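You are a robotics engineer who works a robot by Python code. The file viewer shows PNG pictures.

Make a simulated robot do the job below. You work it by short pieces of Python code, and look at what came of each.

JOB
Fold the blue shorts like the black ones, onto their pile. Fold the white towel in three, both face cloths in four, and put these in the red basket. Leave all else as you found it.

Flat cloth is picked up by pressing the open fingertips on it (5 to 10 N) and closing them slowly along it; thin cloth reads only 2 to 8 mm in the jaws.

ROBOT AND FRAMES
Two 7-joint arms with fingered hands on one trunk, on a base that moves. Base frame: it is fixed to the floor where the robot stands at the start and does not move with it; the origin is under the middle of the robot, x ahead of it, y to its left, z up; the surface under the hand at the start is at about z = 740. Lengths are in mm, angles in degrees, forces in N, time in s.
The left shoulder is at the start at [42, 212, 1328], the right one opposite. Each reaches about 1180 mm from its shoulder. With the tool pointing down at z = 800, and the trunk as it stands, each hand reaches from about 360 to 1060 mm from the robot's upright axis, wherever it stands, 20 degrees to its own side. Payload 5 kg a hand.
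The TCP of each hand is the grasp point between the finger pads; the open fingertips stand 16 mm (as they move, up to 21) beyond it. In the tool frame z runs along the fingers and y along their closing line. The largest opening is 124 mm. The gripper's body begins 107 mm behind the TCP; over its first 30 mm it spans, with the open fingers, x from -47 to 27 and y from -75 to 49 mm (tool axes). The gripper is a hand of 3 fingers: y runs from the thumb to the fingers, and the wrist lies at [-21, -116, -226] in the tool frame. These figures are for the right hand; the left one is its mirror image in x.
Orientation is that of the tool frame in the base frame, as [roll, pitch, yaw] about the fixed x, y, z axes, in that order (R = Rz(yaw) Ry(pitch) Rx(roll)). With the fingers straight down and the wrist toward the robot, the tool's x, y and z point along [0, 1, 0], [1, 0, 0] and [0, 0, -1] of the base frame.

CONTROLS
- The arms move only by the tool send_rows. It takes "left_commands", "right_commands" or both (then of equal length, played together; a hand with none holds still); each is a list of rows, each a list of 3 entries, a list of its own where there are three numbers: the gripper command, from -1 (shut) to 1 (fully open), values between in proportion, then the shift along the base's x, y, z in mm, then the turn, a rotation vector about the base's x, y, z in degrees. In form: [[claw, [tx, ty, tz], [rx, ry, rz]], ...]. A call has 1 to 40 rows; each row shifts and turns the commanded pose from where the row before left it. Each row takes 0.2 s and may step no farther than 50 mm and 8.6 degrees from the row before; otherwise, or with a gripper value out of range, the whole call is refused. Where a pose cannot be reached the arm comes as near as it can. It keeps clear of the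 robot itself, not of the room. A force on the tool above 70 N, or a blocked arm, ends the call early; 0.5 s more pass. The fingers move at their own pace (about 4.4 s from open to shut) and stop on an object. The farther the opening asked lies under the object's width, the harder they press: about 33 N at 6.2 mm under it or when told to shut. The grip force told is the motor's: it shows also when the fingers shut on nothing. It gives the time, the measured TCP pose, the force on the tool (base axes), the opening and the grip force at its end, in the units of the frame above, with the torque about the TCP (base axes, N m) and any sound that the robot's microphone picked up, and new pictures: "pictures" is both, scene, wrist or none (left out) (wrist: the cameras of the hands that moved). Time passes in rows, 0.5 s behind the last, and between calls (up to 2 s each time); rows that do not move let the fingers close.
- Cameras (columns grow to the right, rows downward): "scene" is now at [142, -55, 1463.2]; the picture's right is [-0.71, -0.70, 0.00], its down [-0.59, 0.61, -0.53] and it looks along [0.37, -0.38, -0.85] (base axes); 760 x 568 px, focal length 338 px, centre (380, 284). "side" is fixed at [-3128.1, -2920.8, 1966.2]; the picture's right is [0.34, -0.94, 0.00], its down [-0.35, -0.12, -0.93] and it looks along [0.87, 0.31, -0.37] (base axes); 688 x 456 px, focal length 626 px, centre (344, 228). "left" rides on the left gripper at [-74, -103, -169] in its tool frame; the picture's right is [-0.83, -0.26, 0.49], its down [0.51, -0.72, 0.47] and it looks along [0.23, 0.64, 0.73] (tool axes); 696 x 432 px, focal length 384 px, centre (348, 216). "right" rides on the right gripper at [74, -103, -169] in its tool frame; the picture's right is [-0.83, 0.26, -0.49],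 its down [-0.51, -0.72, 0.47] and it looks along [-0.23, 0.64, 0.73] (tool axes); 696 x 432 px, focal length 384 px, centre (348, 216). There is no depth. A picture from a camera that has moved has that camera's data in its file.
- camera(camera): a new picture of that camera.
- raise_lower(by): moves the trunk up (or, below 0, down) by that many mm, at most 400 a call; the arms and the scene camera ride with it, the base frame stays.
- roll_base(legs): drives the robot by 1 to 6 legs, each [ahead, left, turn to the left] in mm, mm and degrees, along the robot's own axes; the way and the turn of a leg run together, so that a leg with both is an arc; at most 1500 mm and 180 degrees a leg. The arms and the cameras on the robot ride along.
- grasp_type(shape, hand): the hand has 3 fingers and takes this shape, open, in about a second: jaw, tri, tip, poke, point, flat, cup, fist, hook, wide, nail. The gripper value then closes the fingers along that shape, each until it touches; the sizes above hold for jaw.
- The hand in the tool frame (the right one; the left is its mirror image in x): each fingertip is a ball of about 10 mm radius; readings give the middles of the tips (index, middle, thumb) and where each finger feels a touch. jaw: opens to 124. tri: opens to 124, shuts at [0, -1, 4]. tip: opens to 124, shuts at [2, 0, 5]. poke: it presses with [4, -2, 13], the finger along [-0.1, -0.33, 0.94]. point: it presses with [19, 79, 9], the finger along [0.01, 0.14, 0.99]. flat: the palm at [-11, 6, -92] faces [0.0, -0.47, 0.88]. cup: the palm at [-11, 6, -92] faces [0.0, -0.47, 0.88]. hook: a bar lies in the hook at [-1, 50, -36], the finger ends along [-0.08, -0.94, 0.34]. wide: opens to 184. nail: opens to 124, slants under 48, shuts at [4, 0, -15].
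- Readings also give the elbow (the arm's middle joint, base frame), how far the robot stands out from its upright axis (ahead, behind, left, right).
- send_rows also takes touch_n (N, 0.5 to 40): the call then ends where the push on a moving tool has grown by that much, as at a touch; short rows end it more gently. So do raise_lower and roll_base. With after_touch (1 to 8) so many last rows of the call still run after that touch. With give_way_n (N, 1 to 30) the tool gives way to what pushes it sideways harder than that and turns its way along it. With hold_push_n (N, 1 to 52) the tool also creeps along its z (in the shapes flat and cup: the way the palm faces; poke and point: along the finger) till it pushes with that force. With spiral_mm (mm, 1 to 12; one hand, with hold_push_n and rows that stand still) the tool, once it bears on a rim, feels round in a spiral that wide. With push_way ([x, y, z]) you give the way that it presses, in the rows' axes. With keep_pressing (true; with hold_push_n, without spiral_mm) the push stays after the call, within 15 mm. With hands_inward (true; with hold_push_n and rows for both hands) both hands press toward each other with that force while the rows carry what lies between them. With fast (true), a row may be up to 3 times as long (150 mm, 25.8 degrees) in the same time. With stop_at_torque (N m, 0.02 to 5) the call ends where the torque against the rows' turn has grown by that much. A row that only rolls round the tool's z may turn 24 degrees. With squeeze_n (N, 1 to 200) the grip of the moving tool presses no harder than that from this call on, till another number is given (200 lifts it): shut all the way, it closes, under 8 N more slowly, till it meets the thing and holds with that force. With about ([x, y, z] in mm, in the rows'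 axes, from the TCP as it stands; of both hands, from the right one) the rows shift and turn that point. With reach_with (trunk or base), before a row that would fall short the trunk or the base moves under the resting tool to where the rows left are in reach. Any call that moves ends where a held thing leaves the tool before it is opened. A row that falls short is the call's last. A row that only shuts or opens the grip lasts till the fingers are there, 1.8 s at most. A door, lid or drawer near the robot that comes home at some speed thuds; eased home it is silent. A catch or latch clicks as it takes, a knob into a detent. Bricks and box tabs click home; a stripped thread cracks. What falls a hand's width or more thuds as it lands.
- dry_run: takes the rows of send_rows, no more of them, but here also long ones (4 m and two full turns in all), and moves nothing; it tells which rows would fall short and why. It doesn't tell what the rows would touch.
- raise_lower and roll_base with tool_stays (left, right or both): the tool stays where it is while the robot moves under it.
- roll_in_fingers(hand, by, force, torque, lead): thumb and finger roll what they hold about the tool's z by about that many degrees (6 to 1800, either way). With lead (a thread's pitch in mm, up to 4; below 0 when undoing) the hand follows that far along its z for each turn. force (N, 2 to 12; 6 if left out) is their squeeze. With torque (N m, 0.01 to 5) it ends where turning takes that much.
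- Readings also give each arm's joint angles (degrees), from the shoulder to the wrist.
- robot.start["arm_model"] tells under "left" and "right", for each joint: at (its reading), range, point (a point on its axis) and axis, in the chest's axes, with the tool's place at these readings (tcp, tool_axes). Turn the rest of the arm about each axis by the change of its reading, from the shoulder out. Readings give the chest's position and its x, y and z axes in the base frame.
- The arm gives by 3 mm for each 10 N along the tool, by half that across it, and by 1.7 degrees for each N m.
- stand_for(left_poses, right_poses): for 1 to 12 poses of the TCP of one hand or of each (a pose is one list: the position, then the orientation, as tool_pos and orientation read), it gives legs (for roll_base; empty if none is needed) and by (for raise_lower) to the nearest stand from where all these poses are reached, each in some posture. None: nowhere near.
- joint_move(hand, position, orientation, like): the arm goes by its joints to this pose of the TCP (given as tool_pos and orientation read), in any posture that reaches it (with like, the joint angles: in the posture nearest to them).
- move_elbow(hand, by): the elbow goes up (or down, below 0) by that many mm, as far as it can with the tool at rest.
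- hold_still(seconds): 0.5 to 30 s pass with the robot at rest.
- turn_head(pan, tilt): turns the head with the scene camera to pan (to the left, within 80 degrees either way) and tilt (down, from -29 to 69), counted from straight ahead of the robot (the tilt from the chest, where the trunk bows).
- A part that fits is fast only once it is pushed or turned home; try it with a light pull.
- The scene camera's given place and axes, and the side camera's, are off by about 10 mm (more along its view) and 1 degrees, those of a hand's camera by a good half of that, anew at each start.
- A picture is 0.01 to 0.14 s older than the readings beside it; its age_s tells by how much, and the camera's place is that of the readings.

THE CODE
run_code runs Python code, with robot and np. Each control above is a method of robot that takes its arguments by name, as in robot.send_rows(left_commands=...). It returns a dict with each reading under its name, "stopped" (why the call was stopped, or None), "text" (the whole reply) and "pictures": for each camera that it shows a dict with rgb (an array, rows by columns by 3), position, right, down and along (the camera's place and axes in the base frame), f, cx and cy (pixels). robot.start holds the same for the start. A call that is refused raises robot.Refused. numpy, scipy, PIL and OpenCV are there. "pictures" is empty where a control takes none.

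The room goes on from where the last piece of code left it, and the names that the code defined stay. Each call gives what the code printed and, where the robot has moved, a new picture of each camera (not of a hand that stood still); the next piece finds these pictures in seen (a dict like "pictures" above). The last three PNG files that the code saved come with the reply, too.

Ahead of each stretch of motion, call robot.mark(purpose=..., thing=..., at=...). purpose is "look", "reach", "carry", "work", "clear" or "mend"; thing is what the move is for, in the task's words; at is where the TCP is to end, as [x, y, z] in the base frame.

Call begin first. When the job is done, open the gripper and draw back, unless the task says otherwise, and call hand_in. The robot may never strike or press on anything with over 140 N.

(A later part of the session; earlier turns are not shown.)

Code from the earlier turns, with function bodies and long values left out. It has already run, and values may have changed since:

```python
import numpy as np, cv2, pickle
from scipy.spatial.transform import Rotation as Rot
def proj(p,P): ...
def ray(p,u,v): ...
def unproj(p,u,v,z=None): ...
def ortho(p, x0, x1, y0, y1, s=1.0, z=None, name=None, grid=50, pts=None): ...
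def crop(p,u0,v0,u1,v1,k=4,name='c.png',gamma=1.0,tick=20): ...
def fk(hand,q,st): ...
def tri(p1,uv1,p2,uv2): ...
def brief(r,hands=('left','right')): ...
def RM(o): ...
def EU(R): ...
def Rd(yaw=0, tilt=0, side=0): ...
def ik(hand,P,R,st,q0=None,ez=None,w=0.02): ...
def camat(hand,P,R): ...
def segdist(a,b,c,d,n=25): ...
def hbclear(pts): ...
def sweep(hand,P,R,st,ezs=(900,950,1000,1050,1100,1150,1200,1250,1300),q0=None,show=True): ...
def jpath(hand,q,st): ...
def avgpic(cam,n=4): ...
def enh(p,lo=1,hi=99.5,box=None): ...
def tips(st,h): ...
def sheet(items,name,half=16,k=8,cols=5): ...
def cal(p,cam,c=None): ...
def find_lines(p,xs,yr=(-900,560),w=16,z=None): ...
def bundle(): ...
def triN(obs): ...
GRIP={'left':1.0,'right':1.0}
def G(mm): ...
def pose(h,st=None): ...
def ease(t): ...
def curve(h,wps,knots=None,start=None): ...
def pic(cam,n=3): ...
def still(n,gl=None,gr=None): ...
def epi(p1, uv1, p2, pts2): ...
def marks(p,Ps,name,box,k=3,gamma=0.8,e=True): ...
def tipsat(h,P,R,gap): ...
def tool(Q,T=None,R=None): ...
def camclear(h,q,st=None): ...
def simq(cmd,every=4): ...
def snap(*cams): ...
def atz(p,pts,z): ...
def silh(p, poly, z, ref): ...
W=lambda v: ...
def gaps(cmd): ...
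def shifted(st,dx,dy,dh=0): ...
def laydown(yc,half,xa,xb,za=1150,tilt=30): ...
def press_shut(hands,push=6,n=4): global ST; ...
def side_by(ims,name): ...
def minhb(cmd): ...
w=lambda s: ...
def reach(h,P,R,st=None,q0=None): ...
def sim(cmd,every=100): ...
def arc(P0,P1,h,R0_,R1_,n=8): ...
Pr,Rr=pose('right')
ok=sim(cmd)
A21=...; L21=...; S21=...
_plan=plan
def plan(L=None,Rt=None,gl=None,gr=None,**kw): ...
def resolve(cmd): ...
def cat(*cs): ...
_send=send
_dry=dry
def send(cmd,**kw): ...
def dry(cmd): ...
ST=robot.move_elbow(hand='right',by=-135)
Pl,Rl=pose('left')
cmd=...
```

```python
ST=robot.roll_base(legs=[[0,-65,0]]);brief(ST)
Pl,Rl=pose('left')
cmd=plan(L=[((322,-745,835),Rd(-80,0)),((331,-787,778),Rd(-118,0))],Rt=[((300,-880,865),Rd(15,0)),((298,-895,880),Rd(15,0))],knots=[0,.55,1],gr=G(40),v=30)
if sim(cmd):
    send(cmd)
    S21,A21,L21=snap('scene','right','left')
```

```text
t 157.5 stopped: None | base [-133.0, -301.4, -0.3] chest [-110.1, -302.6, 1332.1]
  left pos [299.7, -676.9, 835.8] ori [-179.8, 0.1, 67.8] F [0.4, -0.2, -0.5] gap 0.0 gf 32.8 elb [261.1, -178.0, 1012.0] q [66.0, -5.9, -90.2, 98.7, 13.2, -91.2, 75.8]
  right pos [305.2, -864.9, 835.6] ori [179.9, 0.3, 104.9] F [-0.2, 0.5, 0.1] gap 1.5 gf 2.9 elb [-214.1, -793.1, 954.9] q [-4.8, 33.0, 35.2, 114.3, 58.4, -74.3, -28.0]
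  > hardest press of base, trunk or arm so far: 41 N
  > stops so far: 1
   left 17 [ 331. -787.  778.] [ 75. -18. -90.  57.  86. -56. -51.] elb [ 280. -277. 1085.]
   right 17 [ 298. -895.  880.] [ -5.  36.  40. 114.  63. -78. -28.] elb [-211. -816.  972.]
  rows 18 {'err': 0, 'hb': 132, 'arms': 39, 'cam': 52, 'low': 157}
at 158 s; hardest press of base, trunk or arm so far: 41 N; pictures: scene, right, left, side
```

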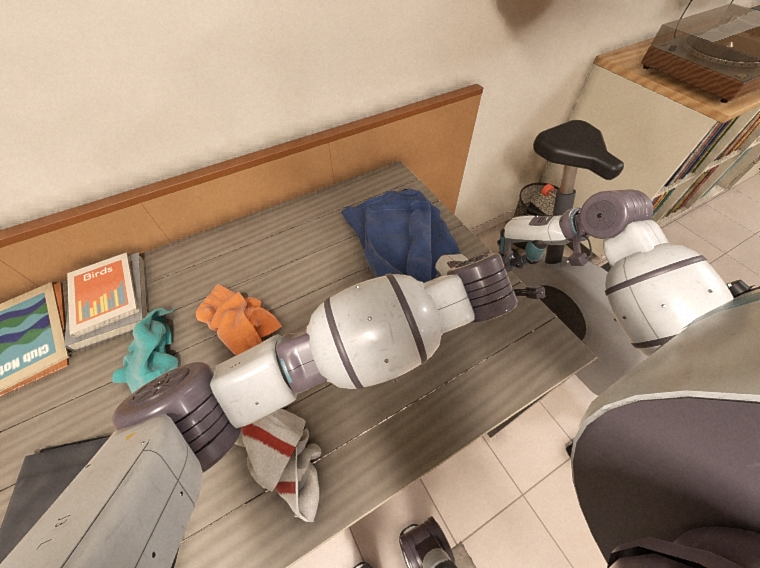

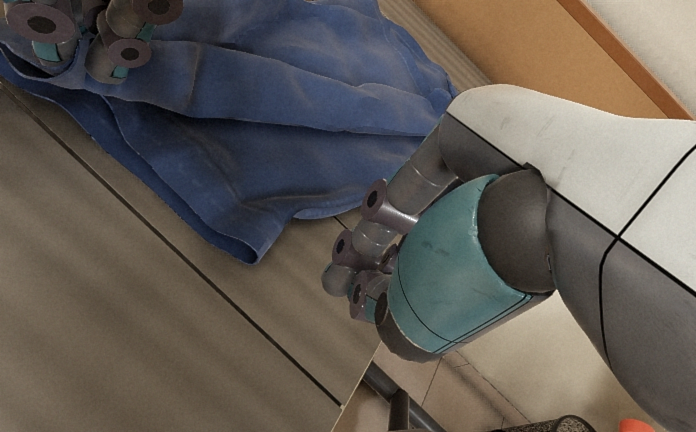

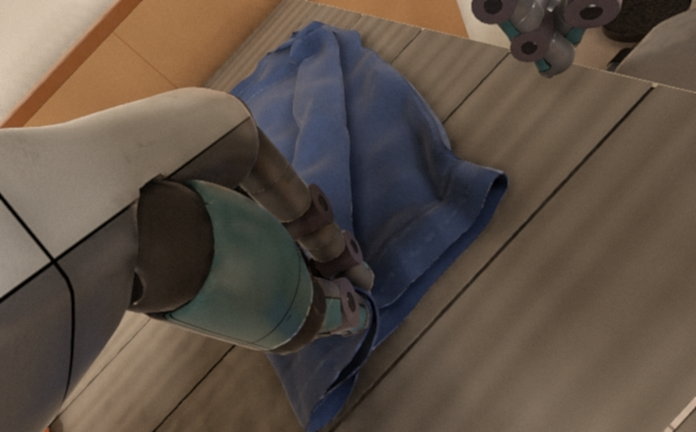

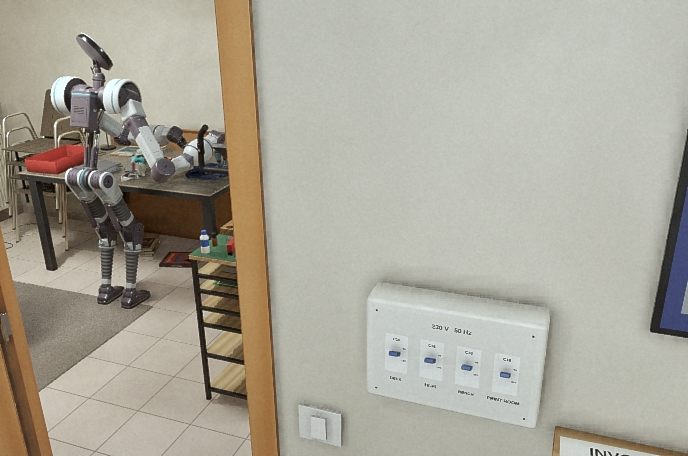

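```python
cmd=plan(L=[((322,-745,835),Rd(-80,0)),((331,-787,778),Rd(-118,0))],Rt=[((300,-880,850),Rd(8,0)),((292,-892,860),Rd(4,0))],knots=[0,.55,1],gr=G(40),v=30)
if sim(cmd):
    send(cmd)
    S21,A21,L21=snap('scene','right','left')
```

```text
left 17 [ 331. -787.  778.] [ 75. -18. -90.  57.  86. -56. -51.] elb [ 280. -277. 1085.]
   right 17 [ 292. -892.  860.] [ -5.  32.  40. 117.  54. -76. -19.] elb [-222. -785.  952.]
  rows 18 {'err': 0, 'hb': 155, 'arms': 34, 'cam': 53, 'low': 154}
t 161.5 stopped: None | base [-133.0, -301.5, -0.3] chest [-110.0, -303.1, 1332.1]
  left pos [331.3, -787.7, 778.2] ori [-179.9, 0.1, -27.9] F [0.0, 0.0, -0.1] gap 0.0 gf 32.9 elb [279.1, -278.1, 1084.0] q [74.5, -18.5, -89.7, 56.4, 85.9, -55.9, -51.2]
  right pos [292.0, -892.2, 859.5] ori [-179.8, 0.0, 94.3] F [-0.1, 0.2, 0.1] gap 41.1 gf 0.1 elb [-221.8, -787.1, 953.0] q [-5.4, 32.0, 39.5, 116.7, 54.0, -76.0, -18.8]
  > left joints allow a turn about the tool's z of: [10.0, -110.0]
  > right joints allow a turn about the tool's z of: [130.0, -190.0]
  > hardest press of base, trunk or arm so far: 41 N
  > stops so far: 1
at 162 s; hardest press of base, trunk or arm so far: 41 N; pictures: scene, right, left, side
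```

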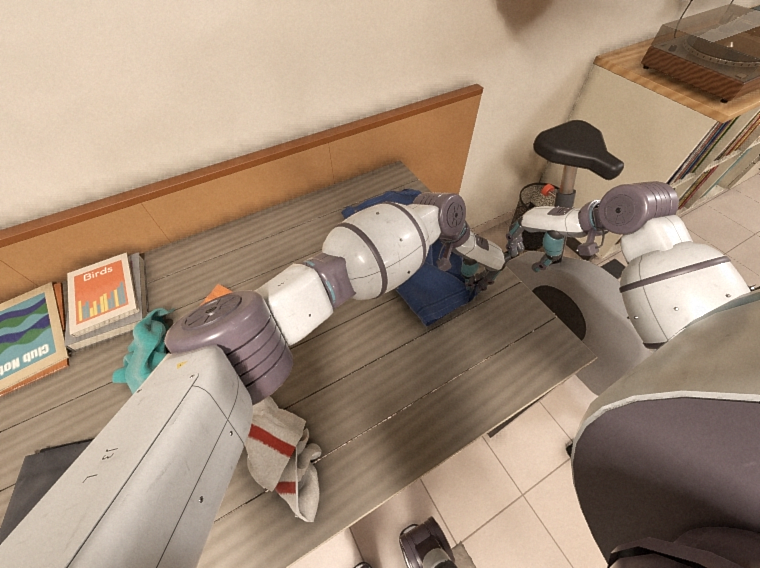

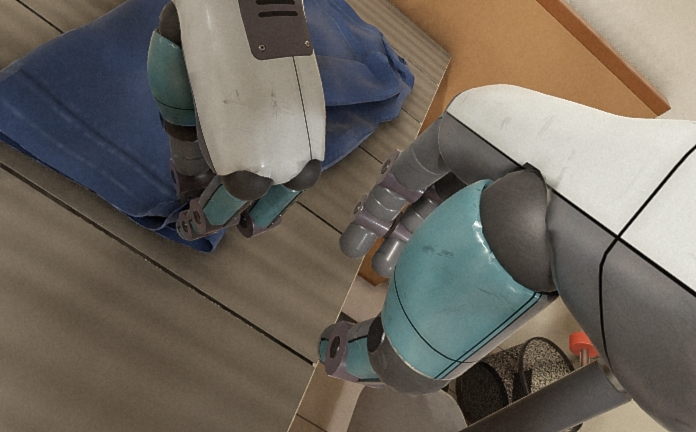

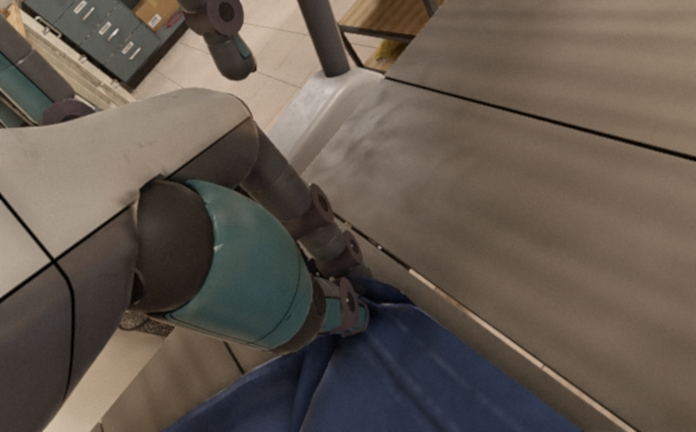

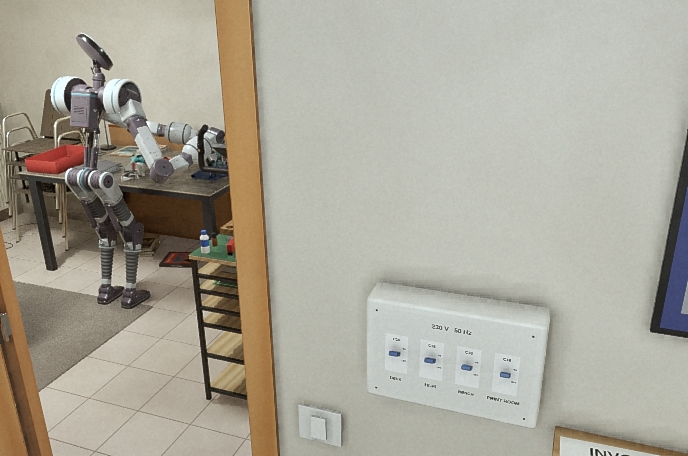

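```python
robot.mark(purpose='reach',thing='blue shorts',at=[285,-615,820])
Pl,Rl=pose('left');Pr,Rr=pose('right')
cmd=cat(still(1,gl=G(40)),
  plan(L=[(Pl+[-5,-10,4],Rl),(Pl+[-8,0,55],Rd(-105,0)),((295,-670,845),Rd(-55,0)),((280,-612,822),Rd(-18,0))],
       Rt=[(Pr,Rr),(Pr,Rr),((288,-850,845),Rd(8,0)),((285,-795,822),Rd(12,0))],knots=[0,.14,.34,.7,1],v=36))
print([r_[0] for r_ in resolve(cmd)['left_commands']][:4])
if sim(cmd):
    send(cmd)
    S22,A22,L22=snap('scene','right','left')
    ortho(S22,250,850,-940,-520,1.4,z=752,name='o.png')
```

```text
[-0.3548387096774194, -0.3548387096774194, -0.3548387096774194, -0.3548387096774194]
   left 24 [ 280. -612.  822.] [ 57.   1. -86. 107.   5. -96.  73.] elb [ 217. -124.  959.]
   right 24 [ 285. -795.  822.] [ -8.  27.  32. 123.  51. -73. -21.] elb [-244. -751.  937.]
  rows 25 {'err': 0, 'hb': 153, 'arms': 21, 'cam': 55, 'low': 139}
t 167.8 stopped: None | base [-133.0, -301.5, -0.3] chest [-110.0, -303.0, 1331.9]
  left pos [280.0, -612.4, 822.1] ori [179.9, 0.0, 71.7] F [0.0, -0.4, -0.5] gap 40.3 gf 0.1 elb [225.9, -123.0, 966.9] q [59.0, 0.6, -87.8, 107.4, 5.9, -96.0, 74.9]
  right pos [285.1, -794.6, 822.8] ori [180.0, 0.0, 101.4] F [-0.2, 0.3, 0.0] gap 41.1 gf 0.1 elb [-242.8, -750.0, 936.0] q [-7.6, 27.1, 31.9, 123.0, 50.0, -73.6, -20.2]
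  > left joints allow a turn about the tool's z of: [250.0, -30.0]
  > right joints allow a turn about the tool's z of: [50.0, -200.0]
  > hardest press of base, trunk or arm so far: 41 N
  > stops so far: 1
at 168 s; hardest press of base, trunk or arm so far: 41 N; pictures: scene, right, left, side, o.png
```

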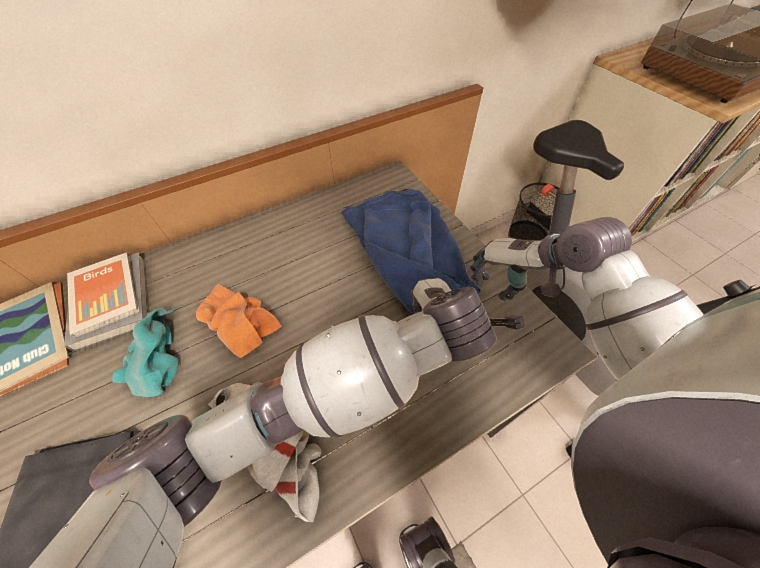

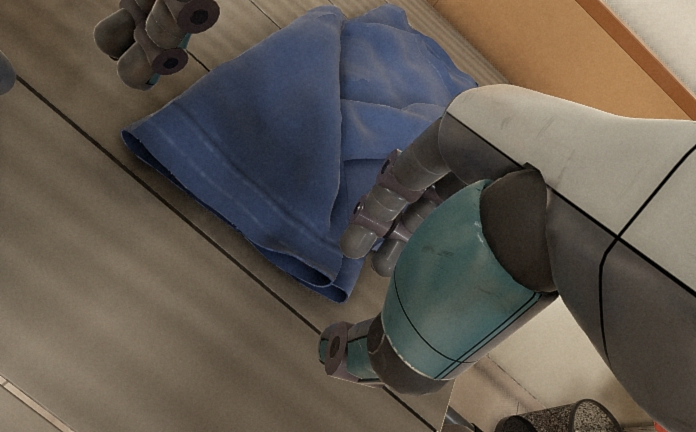

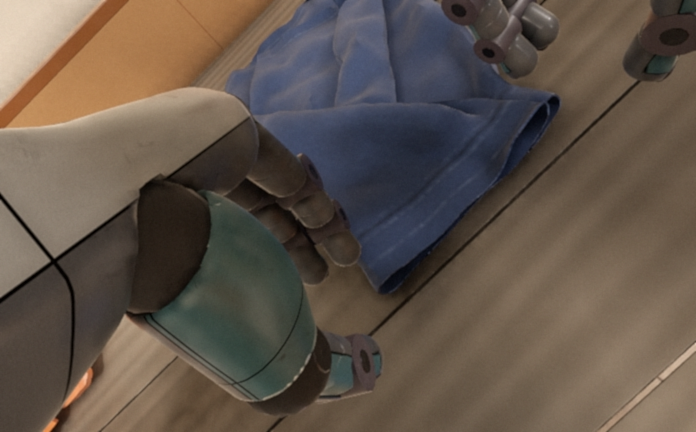

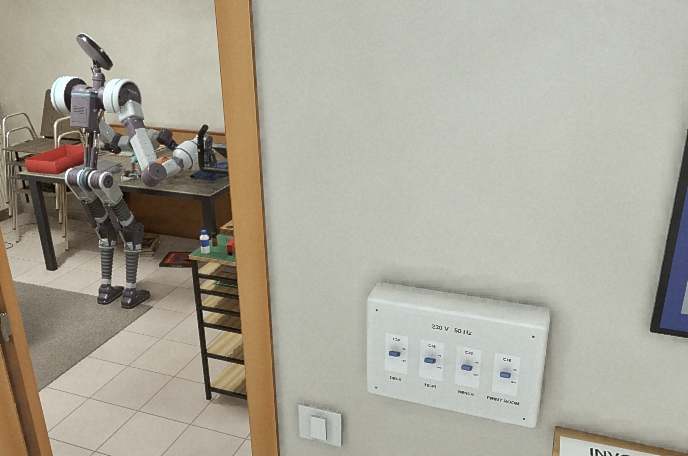

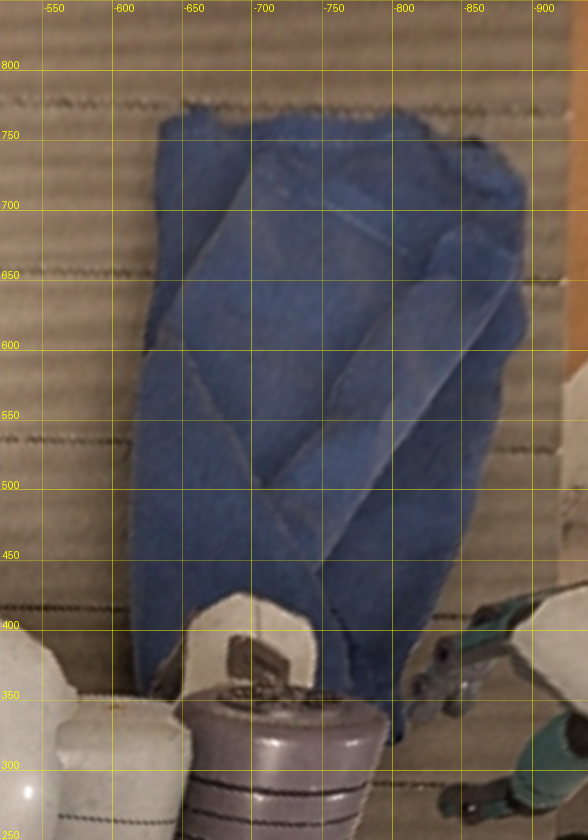

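```python
side_by([crop(enh(A22),100,100,390,330,2,'c1.png',gamma=0.6),crop(enh(L22),330,70,590,310,2,'c1.png',gamma=0.6)],'c1.png')
print('fold corner top',triN([(A22,(122,131)),(L22,(383,290))]))
print('bottom corner',triN([(A22,(345,298)),(L22,(558,97))]))
print('top corner',triN([(A22,(333,283)),(L22,(548,103))]))
for uv in [(135,158),(180,190),(240,238),(290,275)]: print('low edge',unproj(A22,*uv,741).round())
```

```text
fold corner top (array([ 300.3, -626. ,  766. ]), [[-1.0, 1.0], [-0.9, -0.9]])
bottom corner (array([ 312.4, -806.1,  764.2]), [[-0.4, 0.6], [-0.6, -0.4]])
top corner (array([ 305.5, -790. ,  778.4]), [[-0.9, 1.2], [-1.2, -0.9]])
low edge [ 307. -633.  741.]
low edge [ 310. -670.  741.]
low edge [ 310. -723.  741.]
low edge [ 313. -768.  741.]
at 168 s; hardest press of base, trunk or arm so far: 41 N; pictures: c1.png
```

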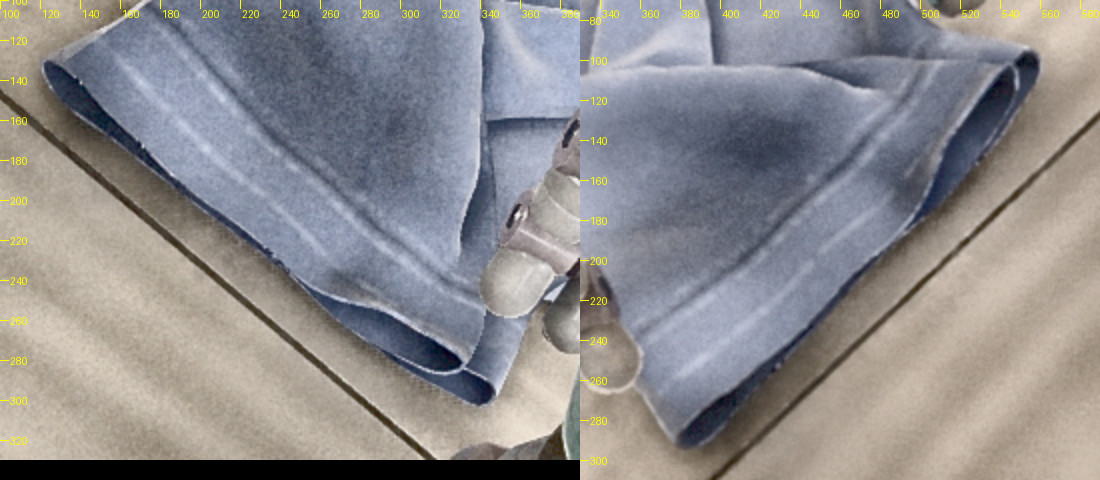

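```python
TL=np.array([313,-647,764.]);TR=np.array([317,-772,764.])
robot.mark(purpose='reach',thing='blue shorts',at=TL.tolist())
cmd=plan(L=[(TL+[-6,2,28],Rd(-22,8)),(TL,Rd(-22,8))],Rt=[(TR+[-8,-2,30],Rd(22,8)),(TR,Rd(22,8))],knots=[0,.6,1],gl=G(33),gr=G(33),v=18)
if sim(cmd):
    send(cmd)
    A23,L23=snap('right','left')
    press_shut(['left','right'],push=7)
    A24,L24=snap('right','left')
    side_by([crop(enh(p),230,190,480,400,2,'c1.png',gamma=0.6) for p in (A23,L23)],'c1.png')
    side_by([crop(enh(p),230,190,480,400,2,'c2.png',gamma=0.6) for p in (A24,L24)],'c2.png')
```

```text
left 6 [ 313. -647.  764.] [ 59.  -0. -93.  98.  -2. -83.  77.] elb [ 222. -131.  964.]
   right 6 [ 317. -772.  764.] [ -6.  25.  28. 114.  59. -63. -39.] elb [-236. -733.  924.]
  rows 7 {'err': 0, 'hb': 207, 'arms': 40, 'cam': 54, 'low': 120}
t 169.7 stopped: None | base [-133.1, -301.5, -0.3] chest [-110.5, -303.1, 1332.5]
  left pos [312.4, -646.7, 763.8] ori [171.9, -0.2, 68.4] F [0.1, -0.3, 0.1] gap 31.8 gf 0.1 elb [221.1, -132.1, 963.8] q [58.5, -0.5, -92.9, 97.9, -2.8, -83.6, 76.9]
  right pos [316.3, -772.6, 763.8] ori [171.8, 0.1, 112.3] F [-0.4, 0.2, 0.4] gap 32.6 gf 0.0 elb [-237.2, -734.1, 925.0] q [-6.4, 25.3, 27.6, 114.0, 59.7, -62.9, -39.0]
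  > left joints allow a turn about the tool's z of: [80.0, -70.0]
  > right joints allow a turn about the tool's z of: [50.0, -180.0]
  > hardest press of base, trunk or arm so far: 41 N
  > stops so far: 1
t 173.3 stopped: None | base [-133.1, -301.5, -0.3] chest [-111.4, -302.5, 1332.4]
  left pos [314.1, -648.8, 757.7] ori [171.6, 0.1, 68.3] F [0.7, -4.1, 6.2] gap 0.0 gf 32.9 elb [218.2, -133.0, 962.0] q [58.1, -0.5, -92.9, 96.9, -3.5, -82.4, 77.0]
  right pos [317.8, -771.4, 761.0] ori [171.6, 0.2, 112.2] F [-0.6, 3.4, 7.7] gap 0.0 gf 33.0 elb [-235.9, -733.1, 924.0] q [-6.3, 25.2, 27.3, 113.6, 59.8, -62.3, -39.4]
  > left joints allow a turn about the tool's z of: [80.0, -80.0]
  > right joints allow a turn about the tool's z of: [50.0, -180.0]
  > hardest press of base, trunk or arm so far: 41 N
  > stops so far: 1
  tips [[-7.7, 6.1, 5.5], [14.7, 9.3, 4.5], [-1.4, -11.1, 4.3]]
  tips [[9.1, 10.6, 4.3], [-14.9, 8.2, 3.4], [1.5, -7.3, 2.6]]
at 173 s; hardest press of base, trunk or arm so far: 41 N; pictures: scene, right, left, side, c1.png, c2.png
```

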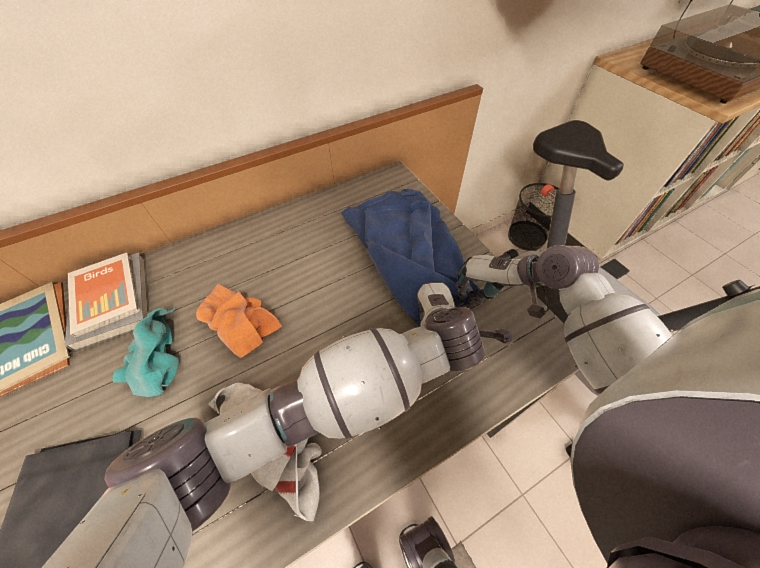

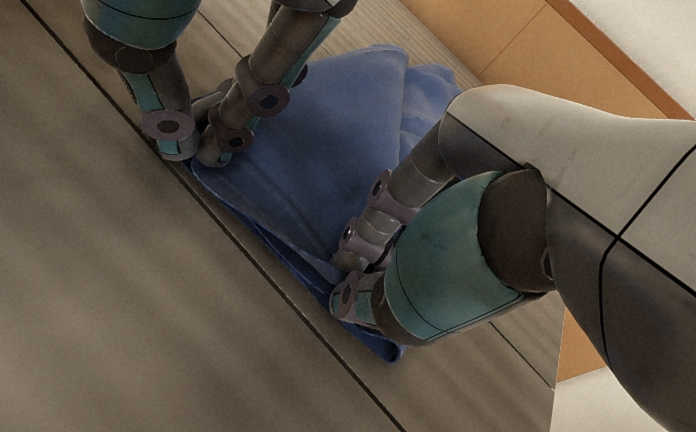

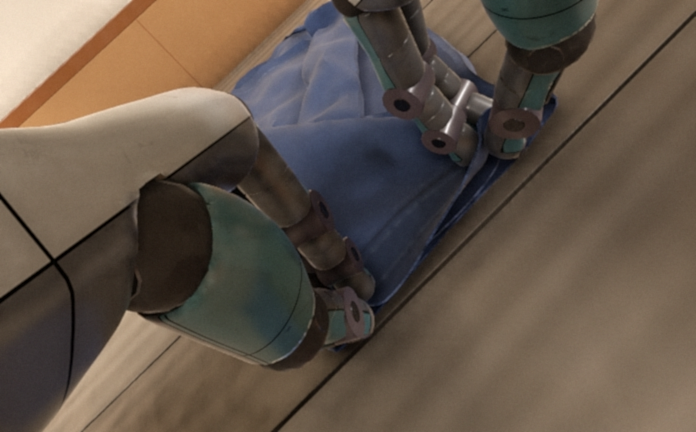

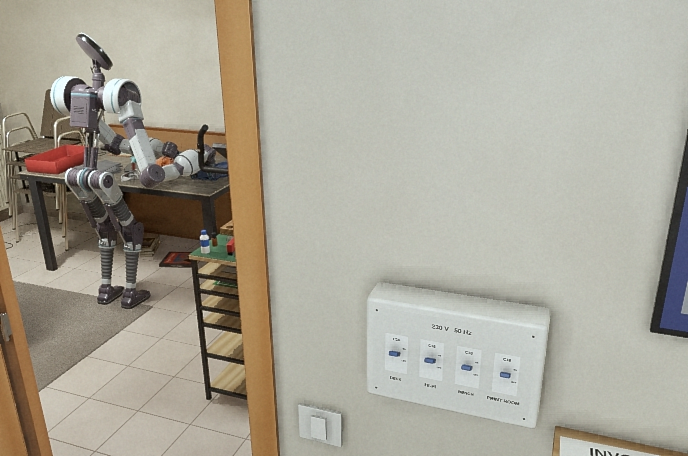

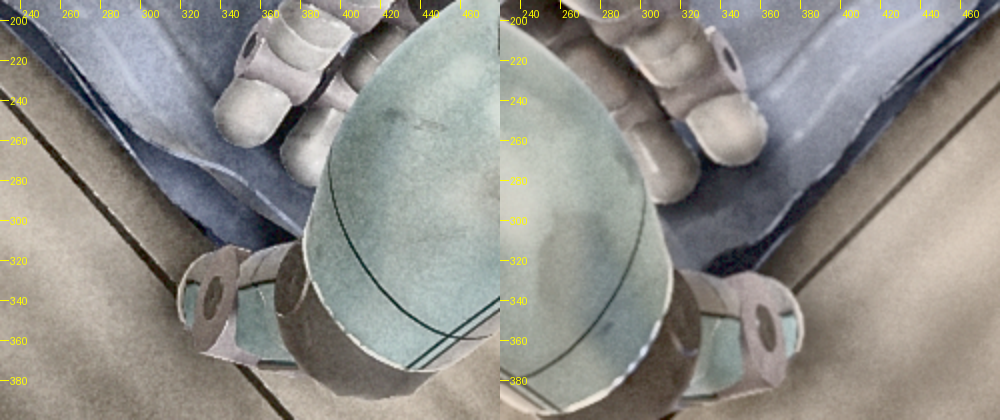

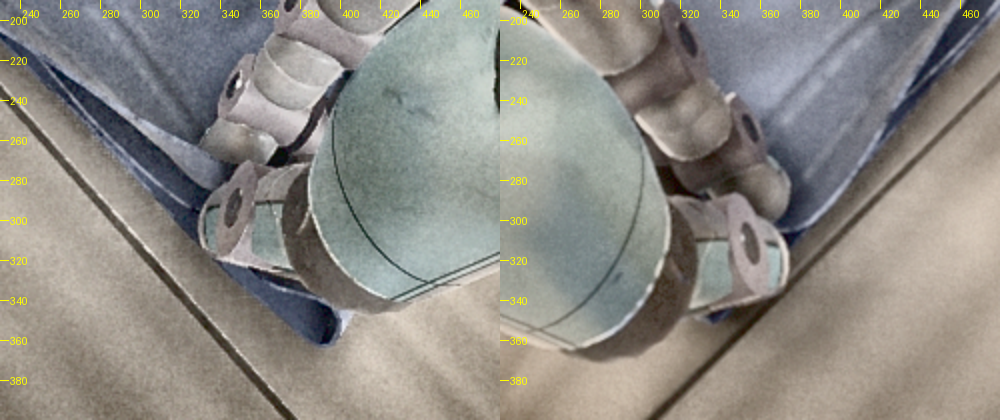

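```python
robot.mark(purpose='carry',thing='blue shorts',at=[335,-650,805])
Pl,Rl=pose('left');Pr,Rr=pose('right')
send(plan(L=[(Pl+[10,-2,45],Rl)],Rt=[(Pr+[10,2,42],Rr)],v=16))
A24,L24=snap('right','left')
side_by([crop(enh(A24),130,100,480,432,2,'c1.png',gamma=0.6),crop(enh(L24),260,80,600,412,2,'c1.png',gamma=0.6)],'c1.png')
```

```text
t 174.5 stopped: None | base [-133.0, -301.5, -0.3] chest [-110.1, -303.2, 1331.9]
  left pos [324.4, -649.4, 799.1] ori [172.0, -0.1, 68.4] F [-0.1, -0.7, -0.5] gap 0.0 gf 33.2 elb [232.0, -136.1, 973.9] q [60.3, -0.9, -90.5, 99.9, -0.6, -85.9, 74.9]
  right pos [327.6, -770.1, 799.4] ori [171.8, 0.1, 112.3] F [-0.4, 0.8, -0.5] gap 0.0 gf 33.1 elb [-226.1, -748.8, 928.9] q [-5.2, 27.3, 28.0, 116.8, 59.5, -65.5, -34.7]
  > left joints allow a turn about the tool's z of: [220.0, -70.0]
  > right joints allow a turn about the tool's z of: [50.0, -180.0]
  > hardest press of base, trunk or arm so far: 41 N
  > stops so far: 1
at 174 s; hardest press of base, trunk or arm so far: 41 N; pictures: scene, right, left, side, c1.png
```

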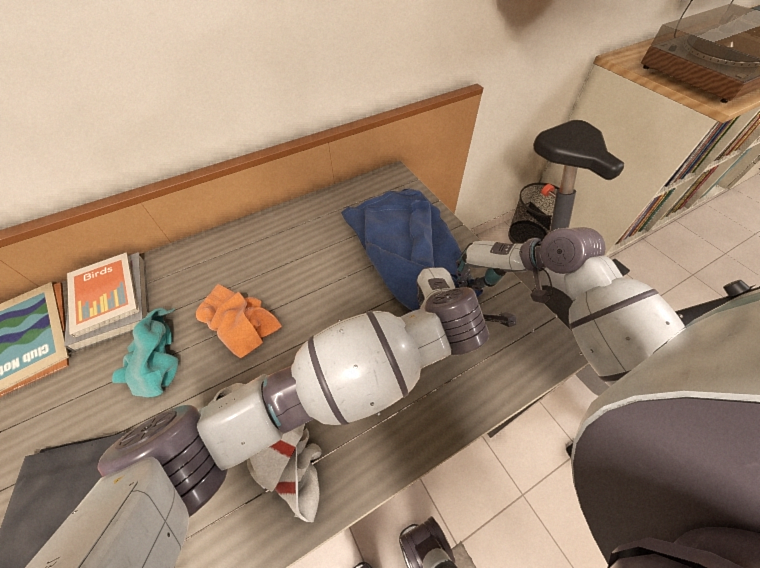

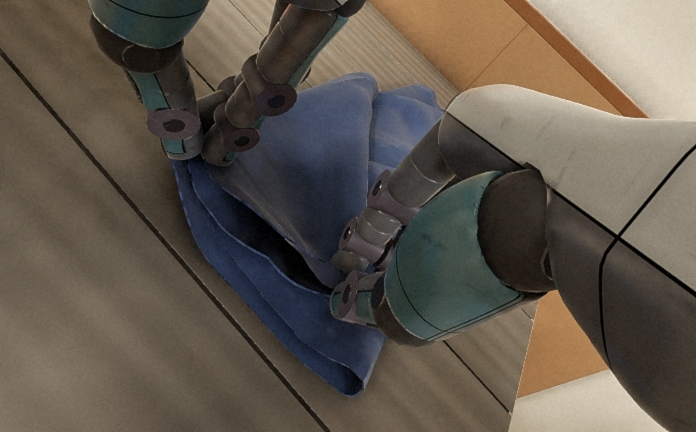

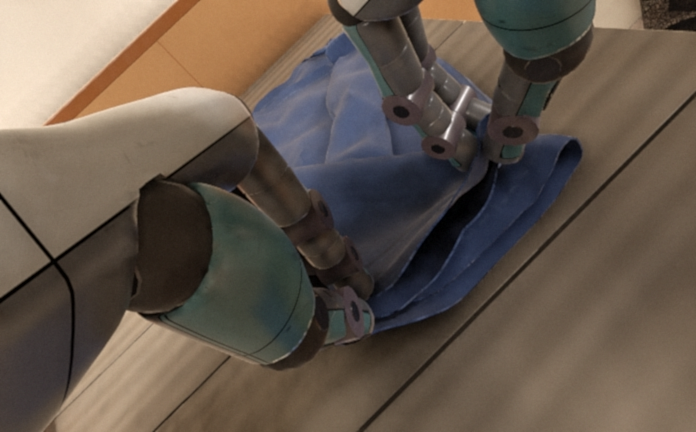

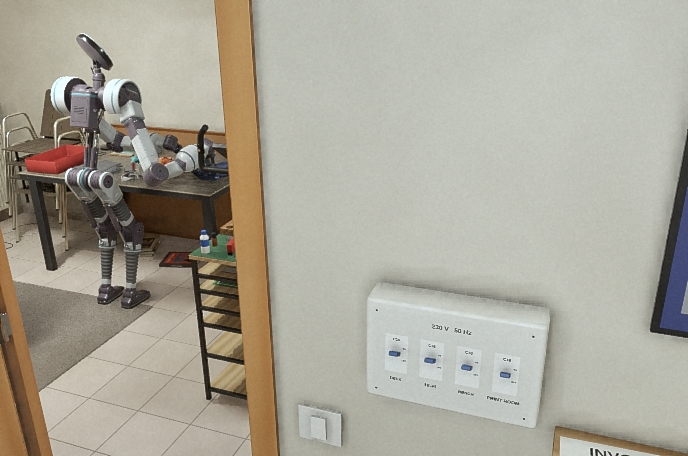

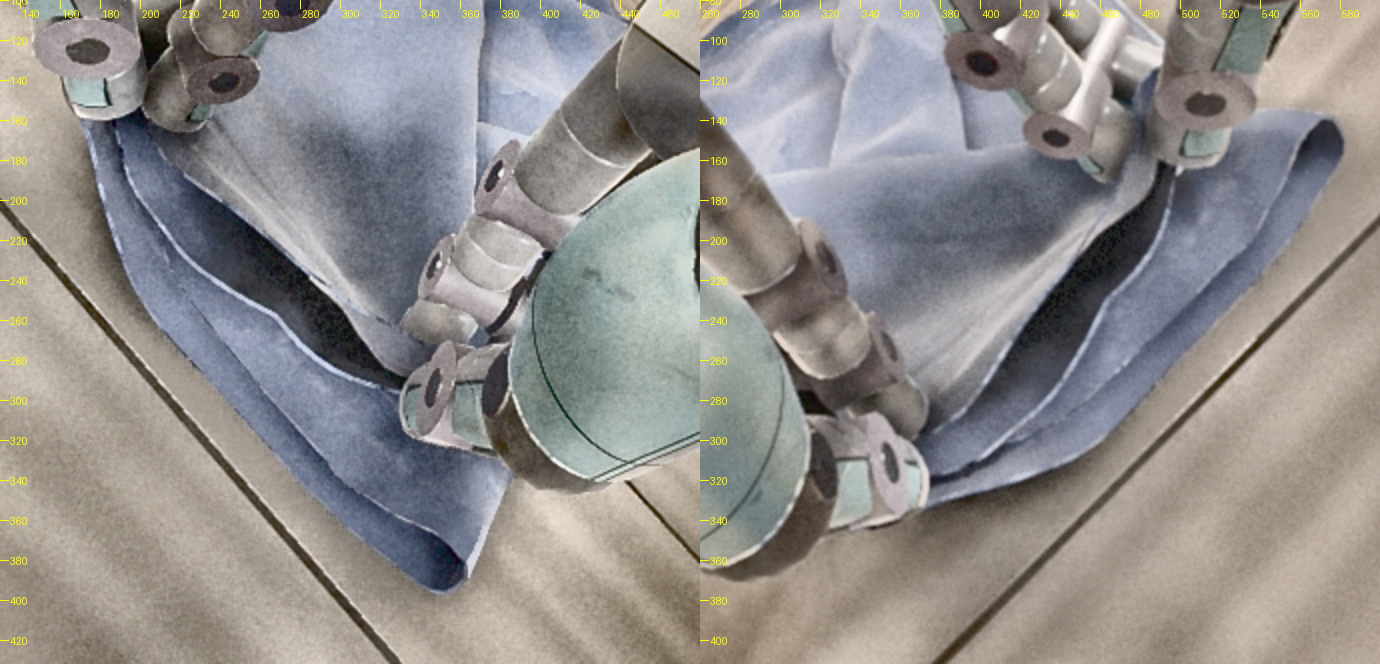

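```python
robot.mark(purpose='mend',thing='blue shorts',at=[312,-648,790])
Pl,Rl=pose('left');Pr,Rr=pose('right')
cmd=cat(plan(L=[((317,-648,770),Rl)],Rt=[((320,-772,772),Rr)],v=14),still(1,gl=G(46),gr=G(46)),
        plan(L=[((308,-642,797),Rd(-18,11))],Rt=[((311,-780,800),Rd(18,11))],v=12))
if sim(cmd):
    send(cmd)
    A25,L25=snap('right','left')
    side_by([crop(enh(A25),110,100,460,432,2,'c1.png',gamma=0.6),crop(enh(L25),260,80,600,412,2,'c1.png',gamma=0.6)],'c1.png')
```

```text
left 5 [ 301. -641.  768.] [ 57.  -0. -94. 100.  -8. -87.  80.] elb [ 209. -132.  953.]
   right 5 [ 303. -782.  773.] [ -9.  23.  31. 116.  60. -60. -38.] elb [-259. -718.  925.]
  rows 6 {'err': 0, 'hb': 211, 'arms': 36, 'cam': 54, 'low': 120}
t 177.0 stopped: None | base [-133.1, -301.5, -0.3] chest [-110.4, -303.3, 1332.5]
  left pos [299.9, -639.8, 767.3] ori [168.9, 0.0, 72.0] F [-0.1, -0.6, -0.3] gap 46.6 gf 0.1 elb [208.1, -130.9, 953.0] q [56.6, -0.3, -93.9, 99.7, -8.4, -87.3, 80.3]
  right pos [303.3, -782.0, 773.0] ori [169.1, -0.3, 108.1] F [-0.5, 0.4, -0.3] gap 45.5 gf 0.1 elb [-258.0, -718.8, 925.0] q [-8.8, 23.0, 30.8, 115.8, 60.5, -60.5, -38.1]
  > left joints allow a turn about the tool's z of: [90.0, -70.0]
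  > right joints allow a turn about the tool's z of: [40.0, -190.0]
  > hardest press of base, trunk or arm so far: 41 N
  > stops so far: 1
at 177 s; hardest press of base, trunk or arm so far: 41 N; pictures: scene, right, left, side, c1.png
```

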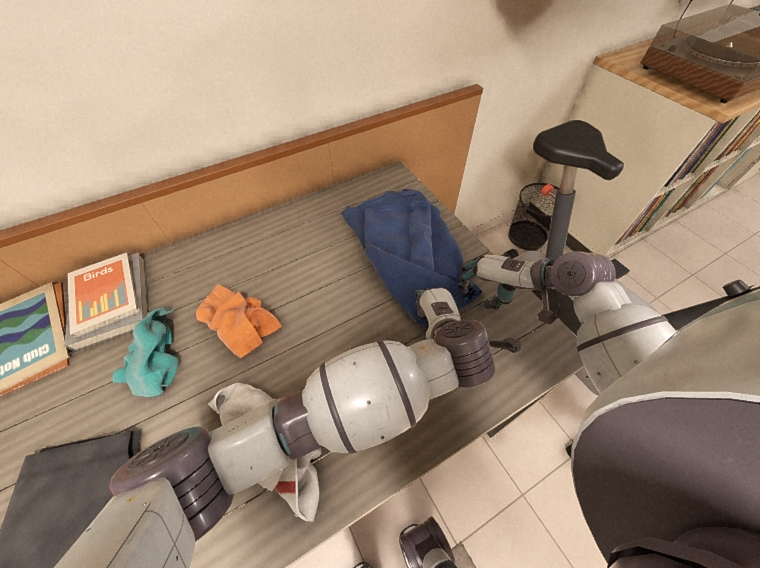

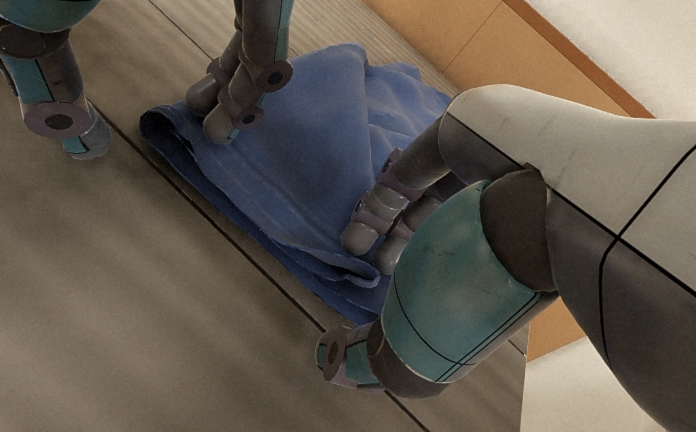

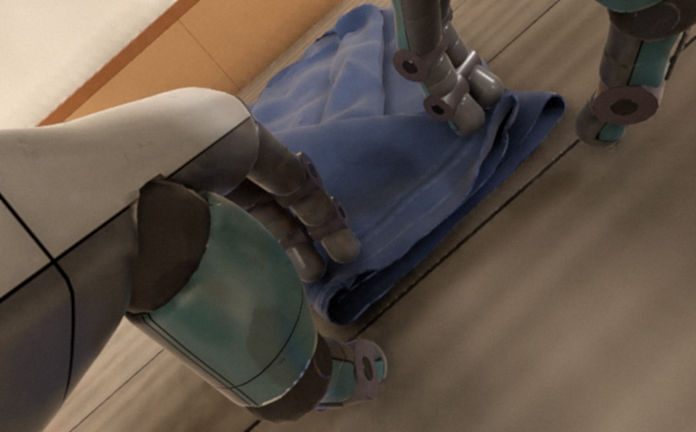

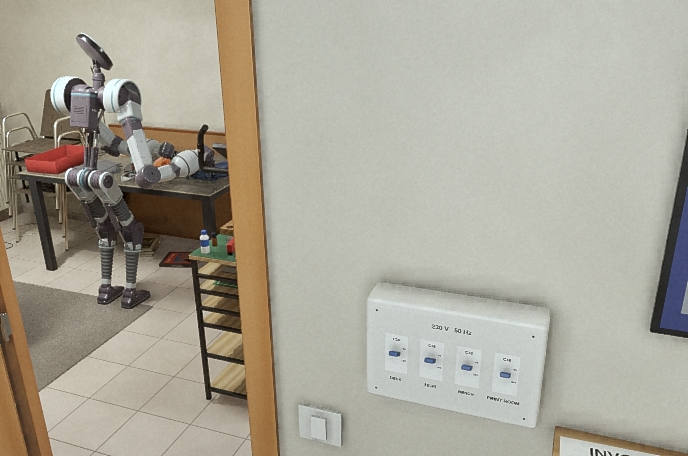

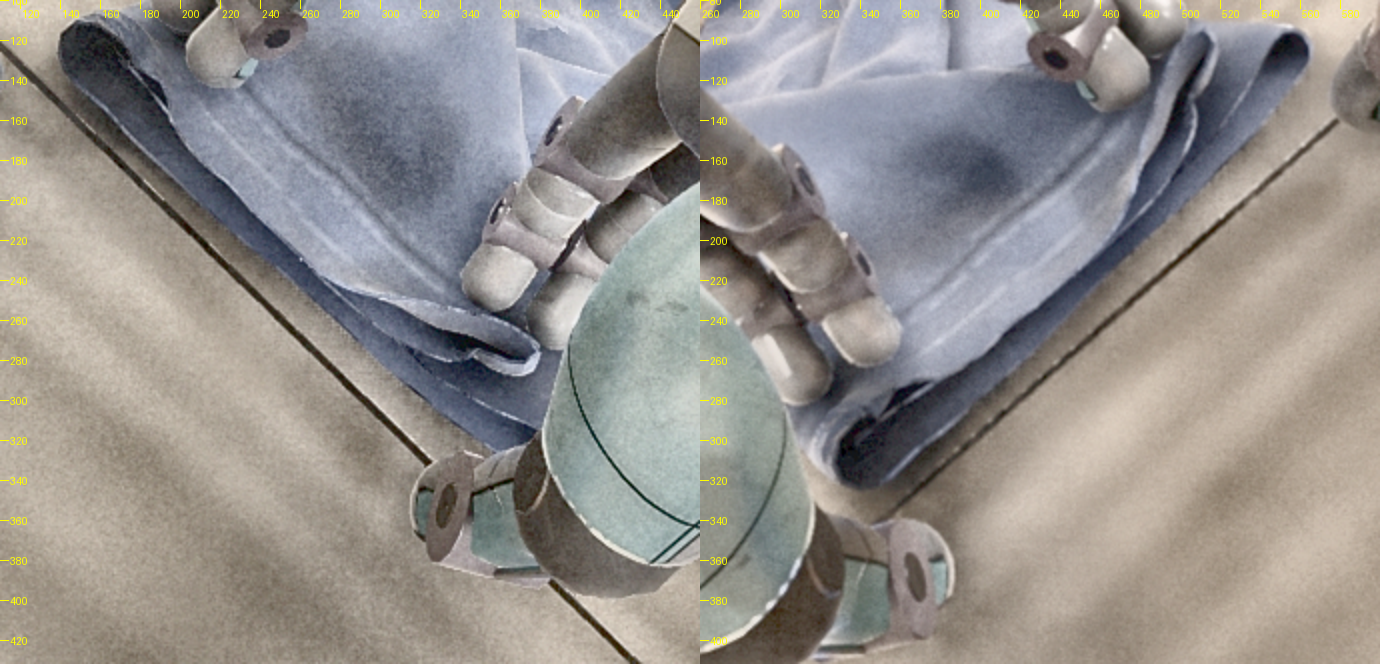

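```python
print('fold corner',triN([(A25,(139,122)),(L25,(327,315))]))
print('top corner',triN([(A25,(380,278)),(L25,(516,96))]))
for z in (745,755,765):print('bottom corner',unproj(L25,563,100,z).round())
for uv in [(160,153),(220,200),(290,272),(355,325)]: print('low edge',unproj(A25,*uv,741).round())
for uv in [(345,324),(420,262),(480,200),(540,135)]: print('low edge L',unproj(L25,*uv,741).round())
e=[(360,292),(385,285),(420,255),(460,220),(480,178),(487,140),(505,100)]
for uv in [(200,168),(240,215),(280,243),(320,252),(360,260)]: print('top edge',epi(A25,uv,L25,e))
print(tips(ST,'left').round(),tips(ST,'right').round())
```

```text
fold corner (array([ 302.1, -626.6,  757. ]), [[3.9, -4.5], [4.4, 4.1]])
top corner (array([ 315.1, -786.9,  777.3]), [[-1.1, 1.2], [-1.1, -1.1]])
bottom corner [ 319. -819.  745.]
bottom corner [ 309. -811.  755.]
bottom corner [ 299. -802.  765.]
low edge [ 306. -642.  741.]
low edge [ 311. -686.  741.]
low edge [ 307. -747.  741.]
low edge [ 311. -798.  741.]
low edge L [ 307. -628.  741.]
low edge L [ 304. -685.  741.]
low edge L [ 308. -737.  741.]
low edge L [ 314. -793.  741.]
top edge (array([ 234.4, -709.2,  829.8]), np.float64(0.1), array([481., 174.]))
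top edge (array([ 267.6, -716.5,  790.4]), np.float64(0.1), array([471., 197.]))
top edge (array([ 293.6, -734.1,  767.4]), np.float64(0.0), array([477., 183.]))
top edge (array([ 305.8, -752.7,  770.7]), np.float64(0.1), array([485., 149.]))
top edge (array([ 303.2, -770.8,  788.2]), np.float64(0.1), array([504., 103.]))
[[ 328. -657.  768.]
 [ 336. -635.  769.]
 [ 269. -629.  758.]] [[ 333. -765.  774.]
 [ 339. -787.  773.]
 [ 272. -792.  763.]]
at 177 s; hardest press of base, trunk or arm so far: 41 N; pictures: none, as the robot has not moved
```

```python
_curve=curve;VP={}
def curve(h,wps,knots=None,start=None):
    return _curve(h,wps,knots,start or VP.get(h))
def chain(*specs):
    # specs: dicts of plan() arguments or ready commands; each starts where the one before ended
    VP.clear();cs=[]
    for s in specs:
        c=s if any(k.endswith('_commands') for k in s) else plan(**s)
        for k,rows in c.items():
            h=k.split('_')[0];P,R=VP.get(h) or pose(h)
            for r_ in rows:P=P+r_[1];R=Rot.from_rotvec(r_[2],degrees=True).as_matrix()@R
            VP[h]=(P,R)
        cs.append(c)
    VP.clear();return cat(*cs)
def scoop_pose(F,yaw,sp,zt,zf):
    # fingers' centre over F(x,y) at height zf, thumb centre sp behind at height zt
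    tilt=np.degrees(np.arcsin((zf-zt)/sp));R=Rd(yaw,tilt)
    return np.array([F[0],F[1],zf])-R@np.array([0,sp/2,4.5]),R
def scoop_rows(h,F,yaw,sp0,zt,zf,n=8,sp1=22,maxtilt=14):
    rows=[];P,R=scoop_pose(F,yaw,sp0,zt,zf)
    for i in range(1,n+1):
        sp=sp0+(sp1-sp0)*i/n;z2=min(zf,zt+sp*np.sin(np.radians(maxtilt)))
        P2,R2=scoop_pose(F,yaw,sp,zt,z2)
        rows.append([-1,(P2-P).round(2).tolist(),Rot.from_matrix(R2@R.T).as_rotvec(degrees=True).round(2).tolist()]);P,R=P2,R2
    return rows+[[-1,[0,0,0],[0,0,0]]]*3
FL=(355,-654);FR=(357,-766)
pl=scoop_pose(FL,-14,62,750,754);pr=scoop_pose(FR,14,62,750,757)
print(pl[0].round(1),pr[0].round(1),EU(pl[1]).round(),EU(pr[1]).round())
robot.mark(purpose='mend',thing='blue shorts',at=pl[0].round().tolist())
cmd=plan(L=[((306,-642,785),Rd(-16,8)),(pl[0]+[-2,0,24],pl[1]),(pl[0]+[0,0,5],pl[1])],Rt=[((309,-780,795),Rd(16,9)),(pr[0]+[-2,0,30],pr[1]),(pr[0]+[0,0,5],pr[1])],knots=[0,.3,.6,1],gl=G(42),gr=G(42),v=14)
if sim(cmd):
    send(cmd)
    ST=robot.send_rows(**still(5,gl=G(42),gr=G(42)),hold_push_n=9);brief(ST)
    print(tips(ST,'left').round(),tips(ST,'right').round())
    A26,L26=snap('right','left')
    side_by([crop(enh(A26),150,120,460,420,2,'c1.png',gamma=0.6),crop(enh(L26),260,100,560,400,2,'c1.png',gamma=0.6)],'c1.png')
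```

```text
[ 324.7 -646.4  756.5] [ 326.6 -773.6  758. ] [176.   0.  76.] [174.   0. 104.]
   left 6 [ 325. -646.  761.] [ 57.  -3. -89.  94.  -1. -88.  78.] elb [ 210. -152.  957.]
   right 6 [ 327. -774.  763.] [ -5.  23.  27. 116.  50. -63. -29.] elb [-228. -715.  912.]
  rows 7 {'err': 0, 'hb': 214, 'arms': 5, 'cam': 55, 'low': 114}
at 177 s; hardest press of base, trunk or arm so far: 41 N; pictures: none, as the robot has not moved
```

```python
FL=(355,-657);FR=(357,-763)
pl=scoop_pose(FL,-20,62,750,754);pr=scoop_pose(FR,20,62,750,757)
cmd=plan(L=[((306,-642,785),Rd(-19,8)),(pl[0]+[-2,0,24],pl[1]),(pl[0]+[0,0,5],pl[1])],Rt=[((309,-780,795),Rd(19,9)),(pr[0]+[-2,0,30],pr[1]),(pr[0]+[0,0,5],pr[1])],knots=[0,.3,.6,1],gl=G(42),gr=G(42),v=14)
if sim(cmd):
    send(cmd)
    ST=robot.send_rows(**still(5,gl=G(42),gr=G(42)),hold_push_n=9);brief(ST)
    print(tips(ST,'left').round(),tips(ST,'right').round())
    A26,L26=snap('right','left')
    side_by([crop(enh(A26),150,120,460,420,2,'c1.png',gamma=0.6),crop(enh(L26),260,100,560,400,2,'c1.png',gamma=0.6)],'c1.png')
```

```text
left 6 [ 326. -646.  761.] [ 58.  -1. -90.  96.   2. -84.  75.] elb [ 221. -139.  965.]
   right 6 [ 328. -774.  763.] [ -5.  26.  26. 114.  56. -64. -35.] elb [-224. -737.  922.]
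  rows 7 {'err': 0, 'hb': 210, 'arms': 33, 'cam': 55, 'low': 121}
t 178.9 stopped: None | base [-133.0, -301.5, -0.3] chest [-110.6, -303.0, 1332.7]
  left pos [325.8, -647.1, 761.8] ori [176.2, 0.0, 69.8] F [0.0, -0.4, 0.2] gap 42.9 gf 0.0 elb [219.8, -139.1, 963.9] q [58.2, -1.3, -89.5, 95.5, 1.6, -83.9, 74.3]
  right pos [327.9, -773.8, 762.7] ori [173.5, 0.3, 109.9] F [-0.3, 0.6, 0.6] gap 41.1 gf 0.0 elb [-224.0, -735.0, 921.1] q [-4.7, 25.5, 26.3, 113.8, 55.6, -63.5, -34.8]
  > left joints allow a turn about the tool's z of: [190.0, -70.0]
  > right joints allow a turn about the tool's z of: [40.0, -190.0]
  > hardest press of base, trunk or arm so far: 41 N
  > stops so far: 1
t 180.4 stopped: None | base [-133.0, -301.5, -0.3] chest [-111.6, -302.0, 1332.5]
  left pos [325.8, -647.2, 757.4] ori [176.4, 0.2, 69.8] F [-1.2, 0.5, 10.1] gap 40.0 gf 0.0 elb [217.9, -139.9, 962.0] q [57.9, -1.3, -89.4, 94.9, 1.6, -83.2, 74.1]
  right pos [328.2, -773.3, 760.9] ori [173.8, 0.4, 109.9] F [-0.5, -0.9, 9.2] gap 41.4 gf 0.0 elb [-223.2, -736.0, 920.9] q [-4.5, 25.6, 25.9, 113.6, 55.3, -63.6, -34.6]
  > left joints allow a turn about the tool's z of: [190.0, -70.0]
  > right joints allow a turn about the tool's z of: [40.0, -190.0]
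  > hardest press of base, trunk or arm so far: 41 N
  > stops so far: 1
  > left_touch [None, None, [-4.6, -35.4, 16.3]]
  > right_touch [None, None, [3.2, -36.2, 15.8]]
[[ 352. -665.  754.]
 [ 361. -644.  754.]
 [ 296. -636.  751.]] [[ 354. -755.  759.]
 [ 363. -777.  759.]
 [ 300. -783.  754.]]
at 180 s; hardest press of base, trunk or arm so far: 41 N; pictures: scene, right, left, side, c1.png
```

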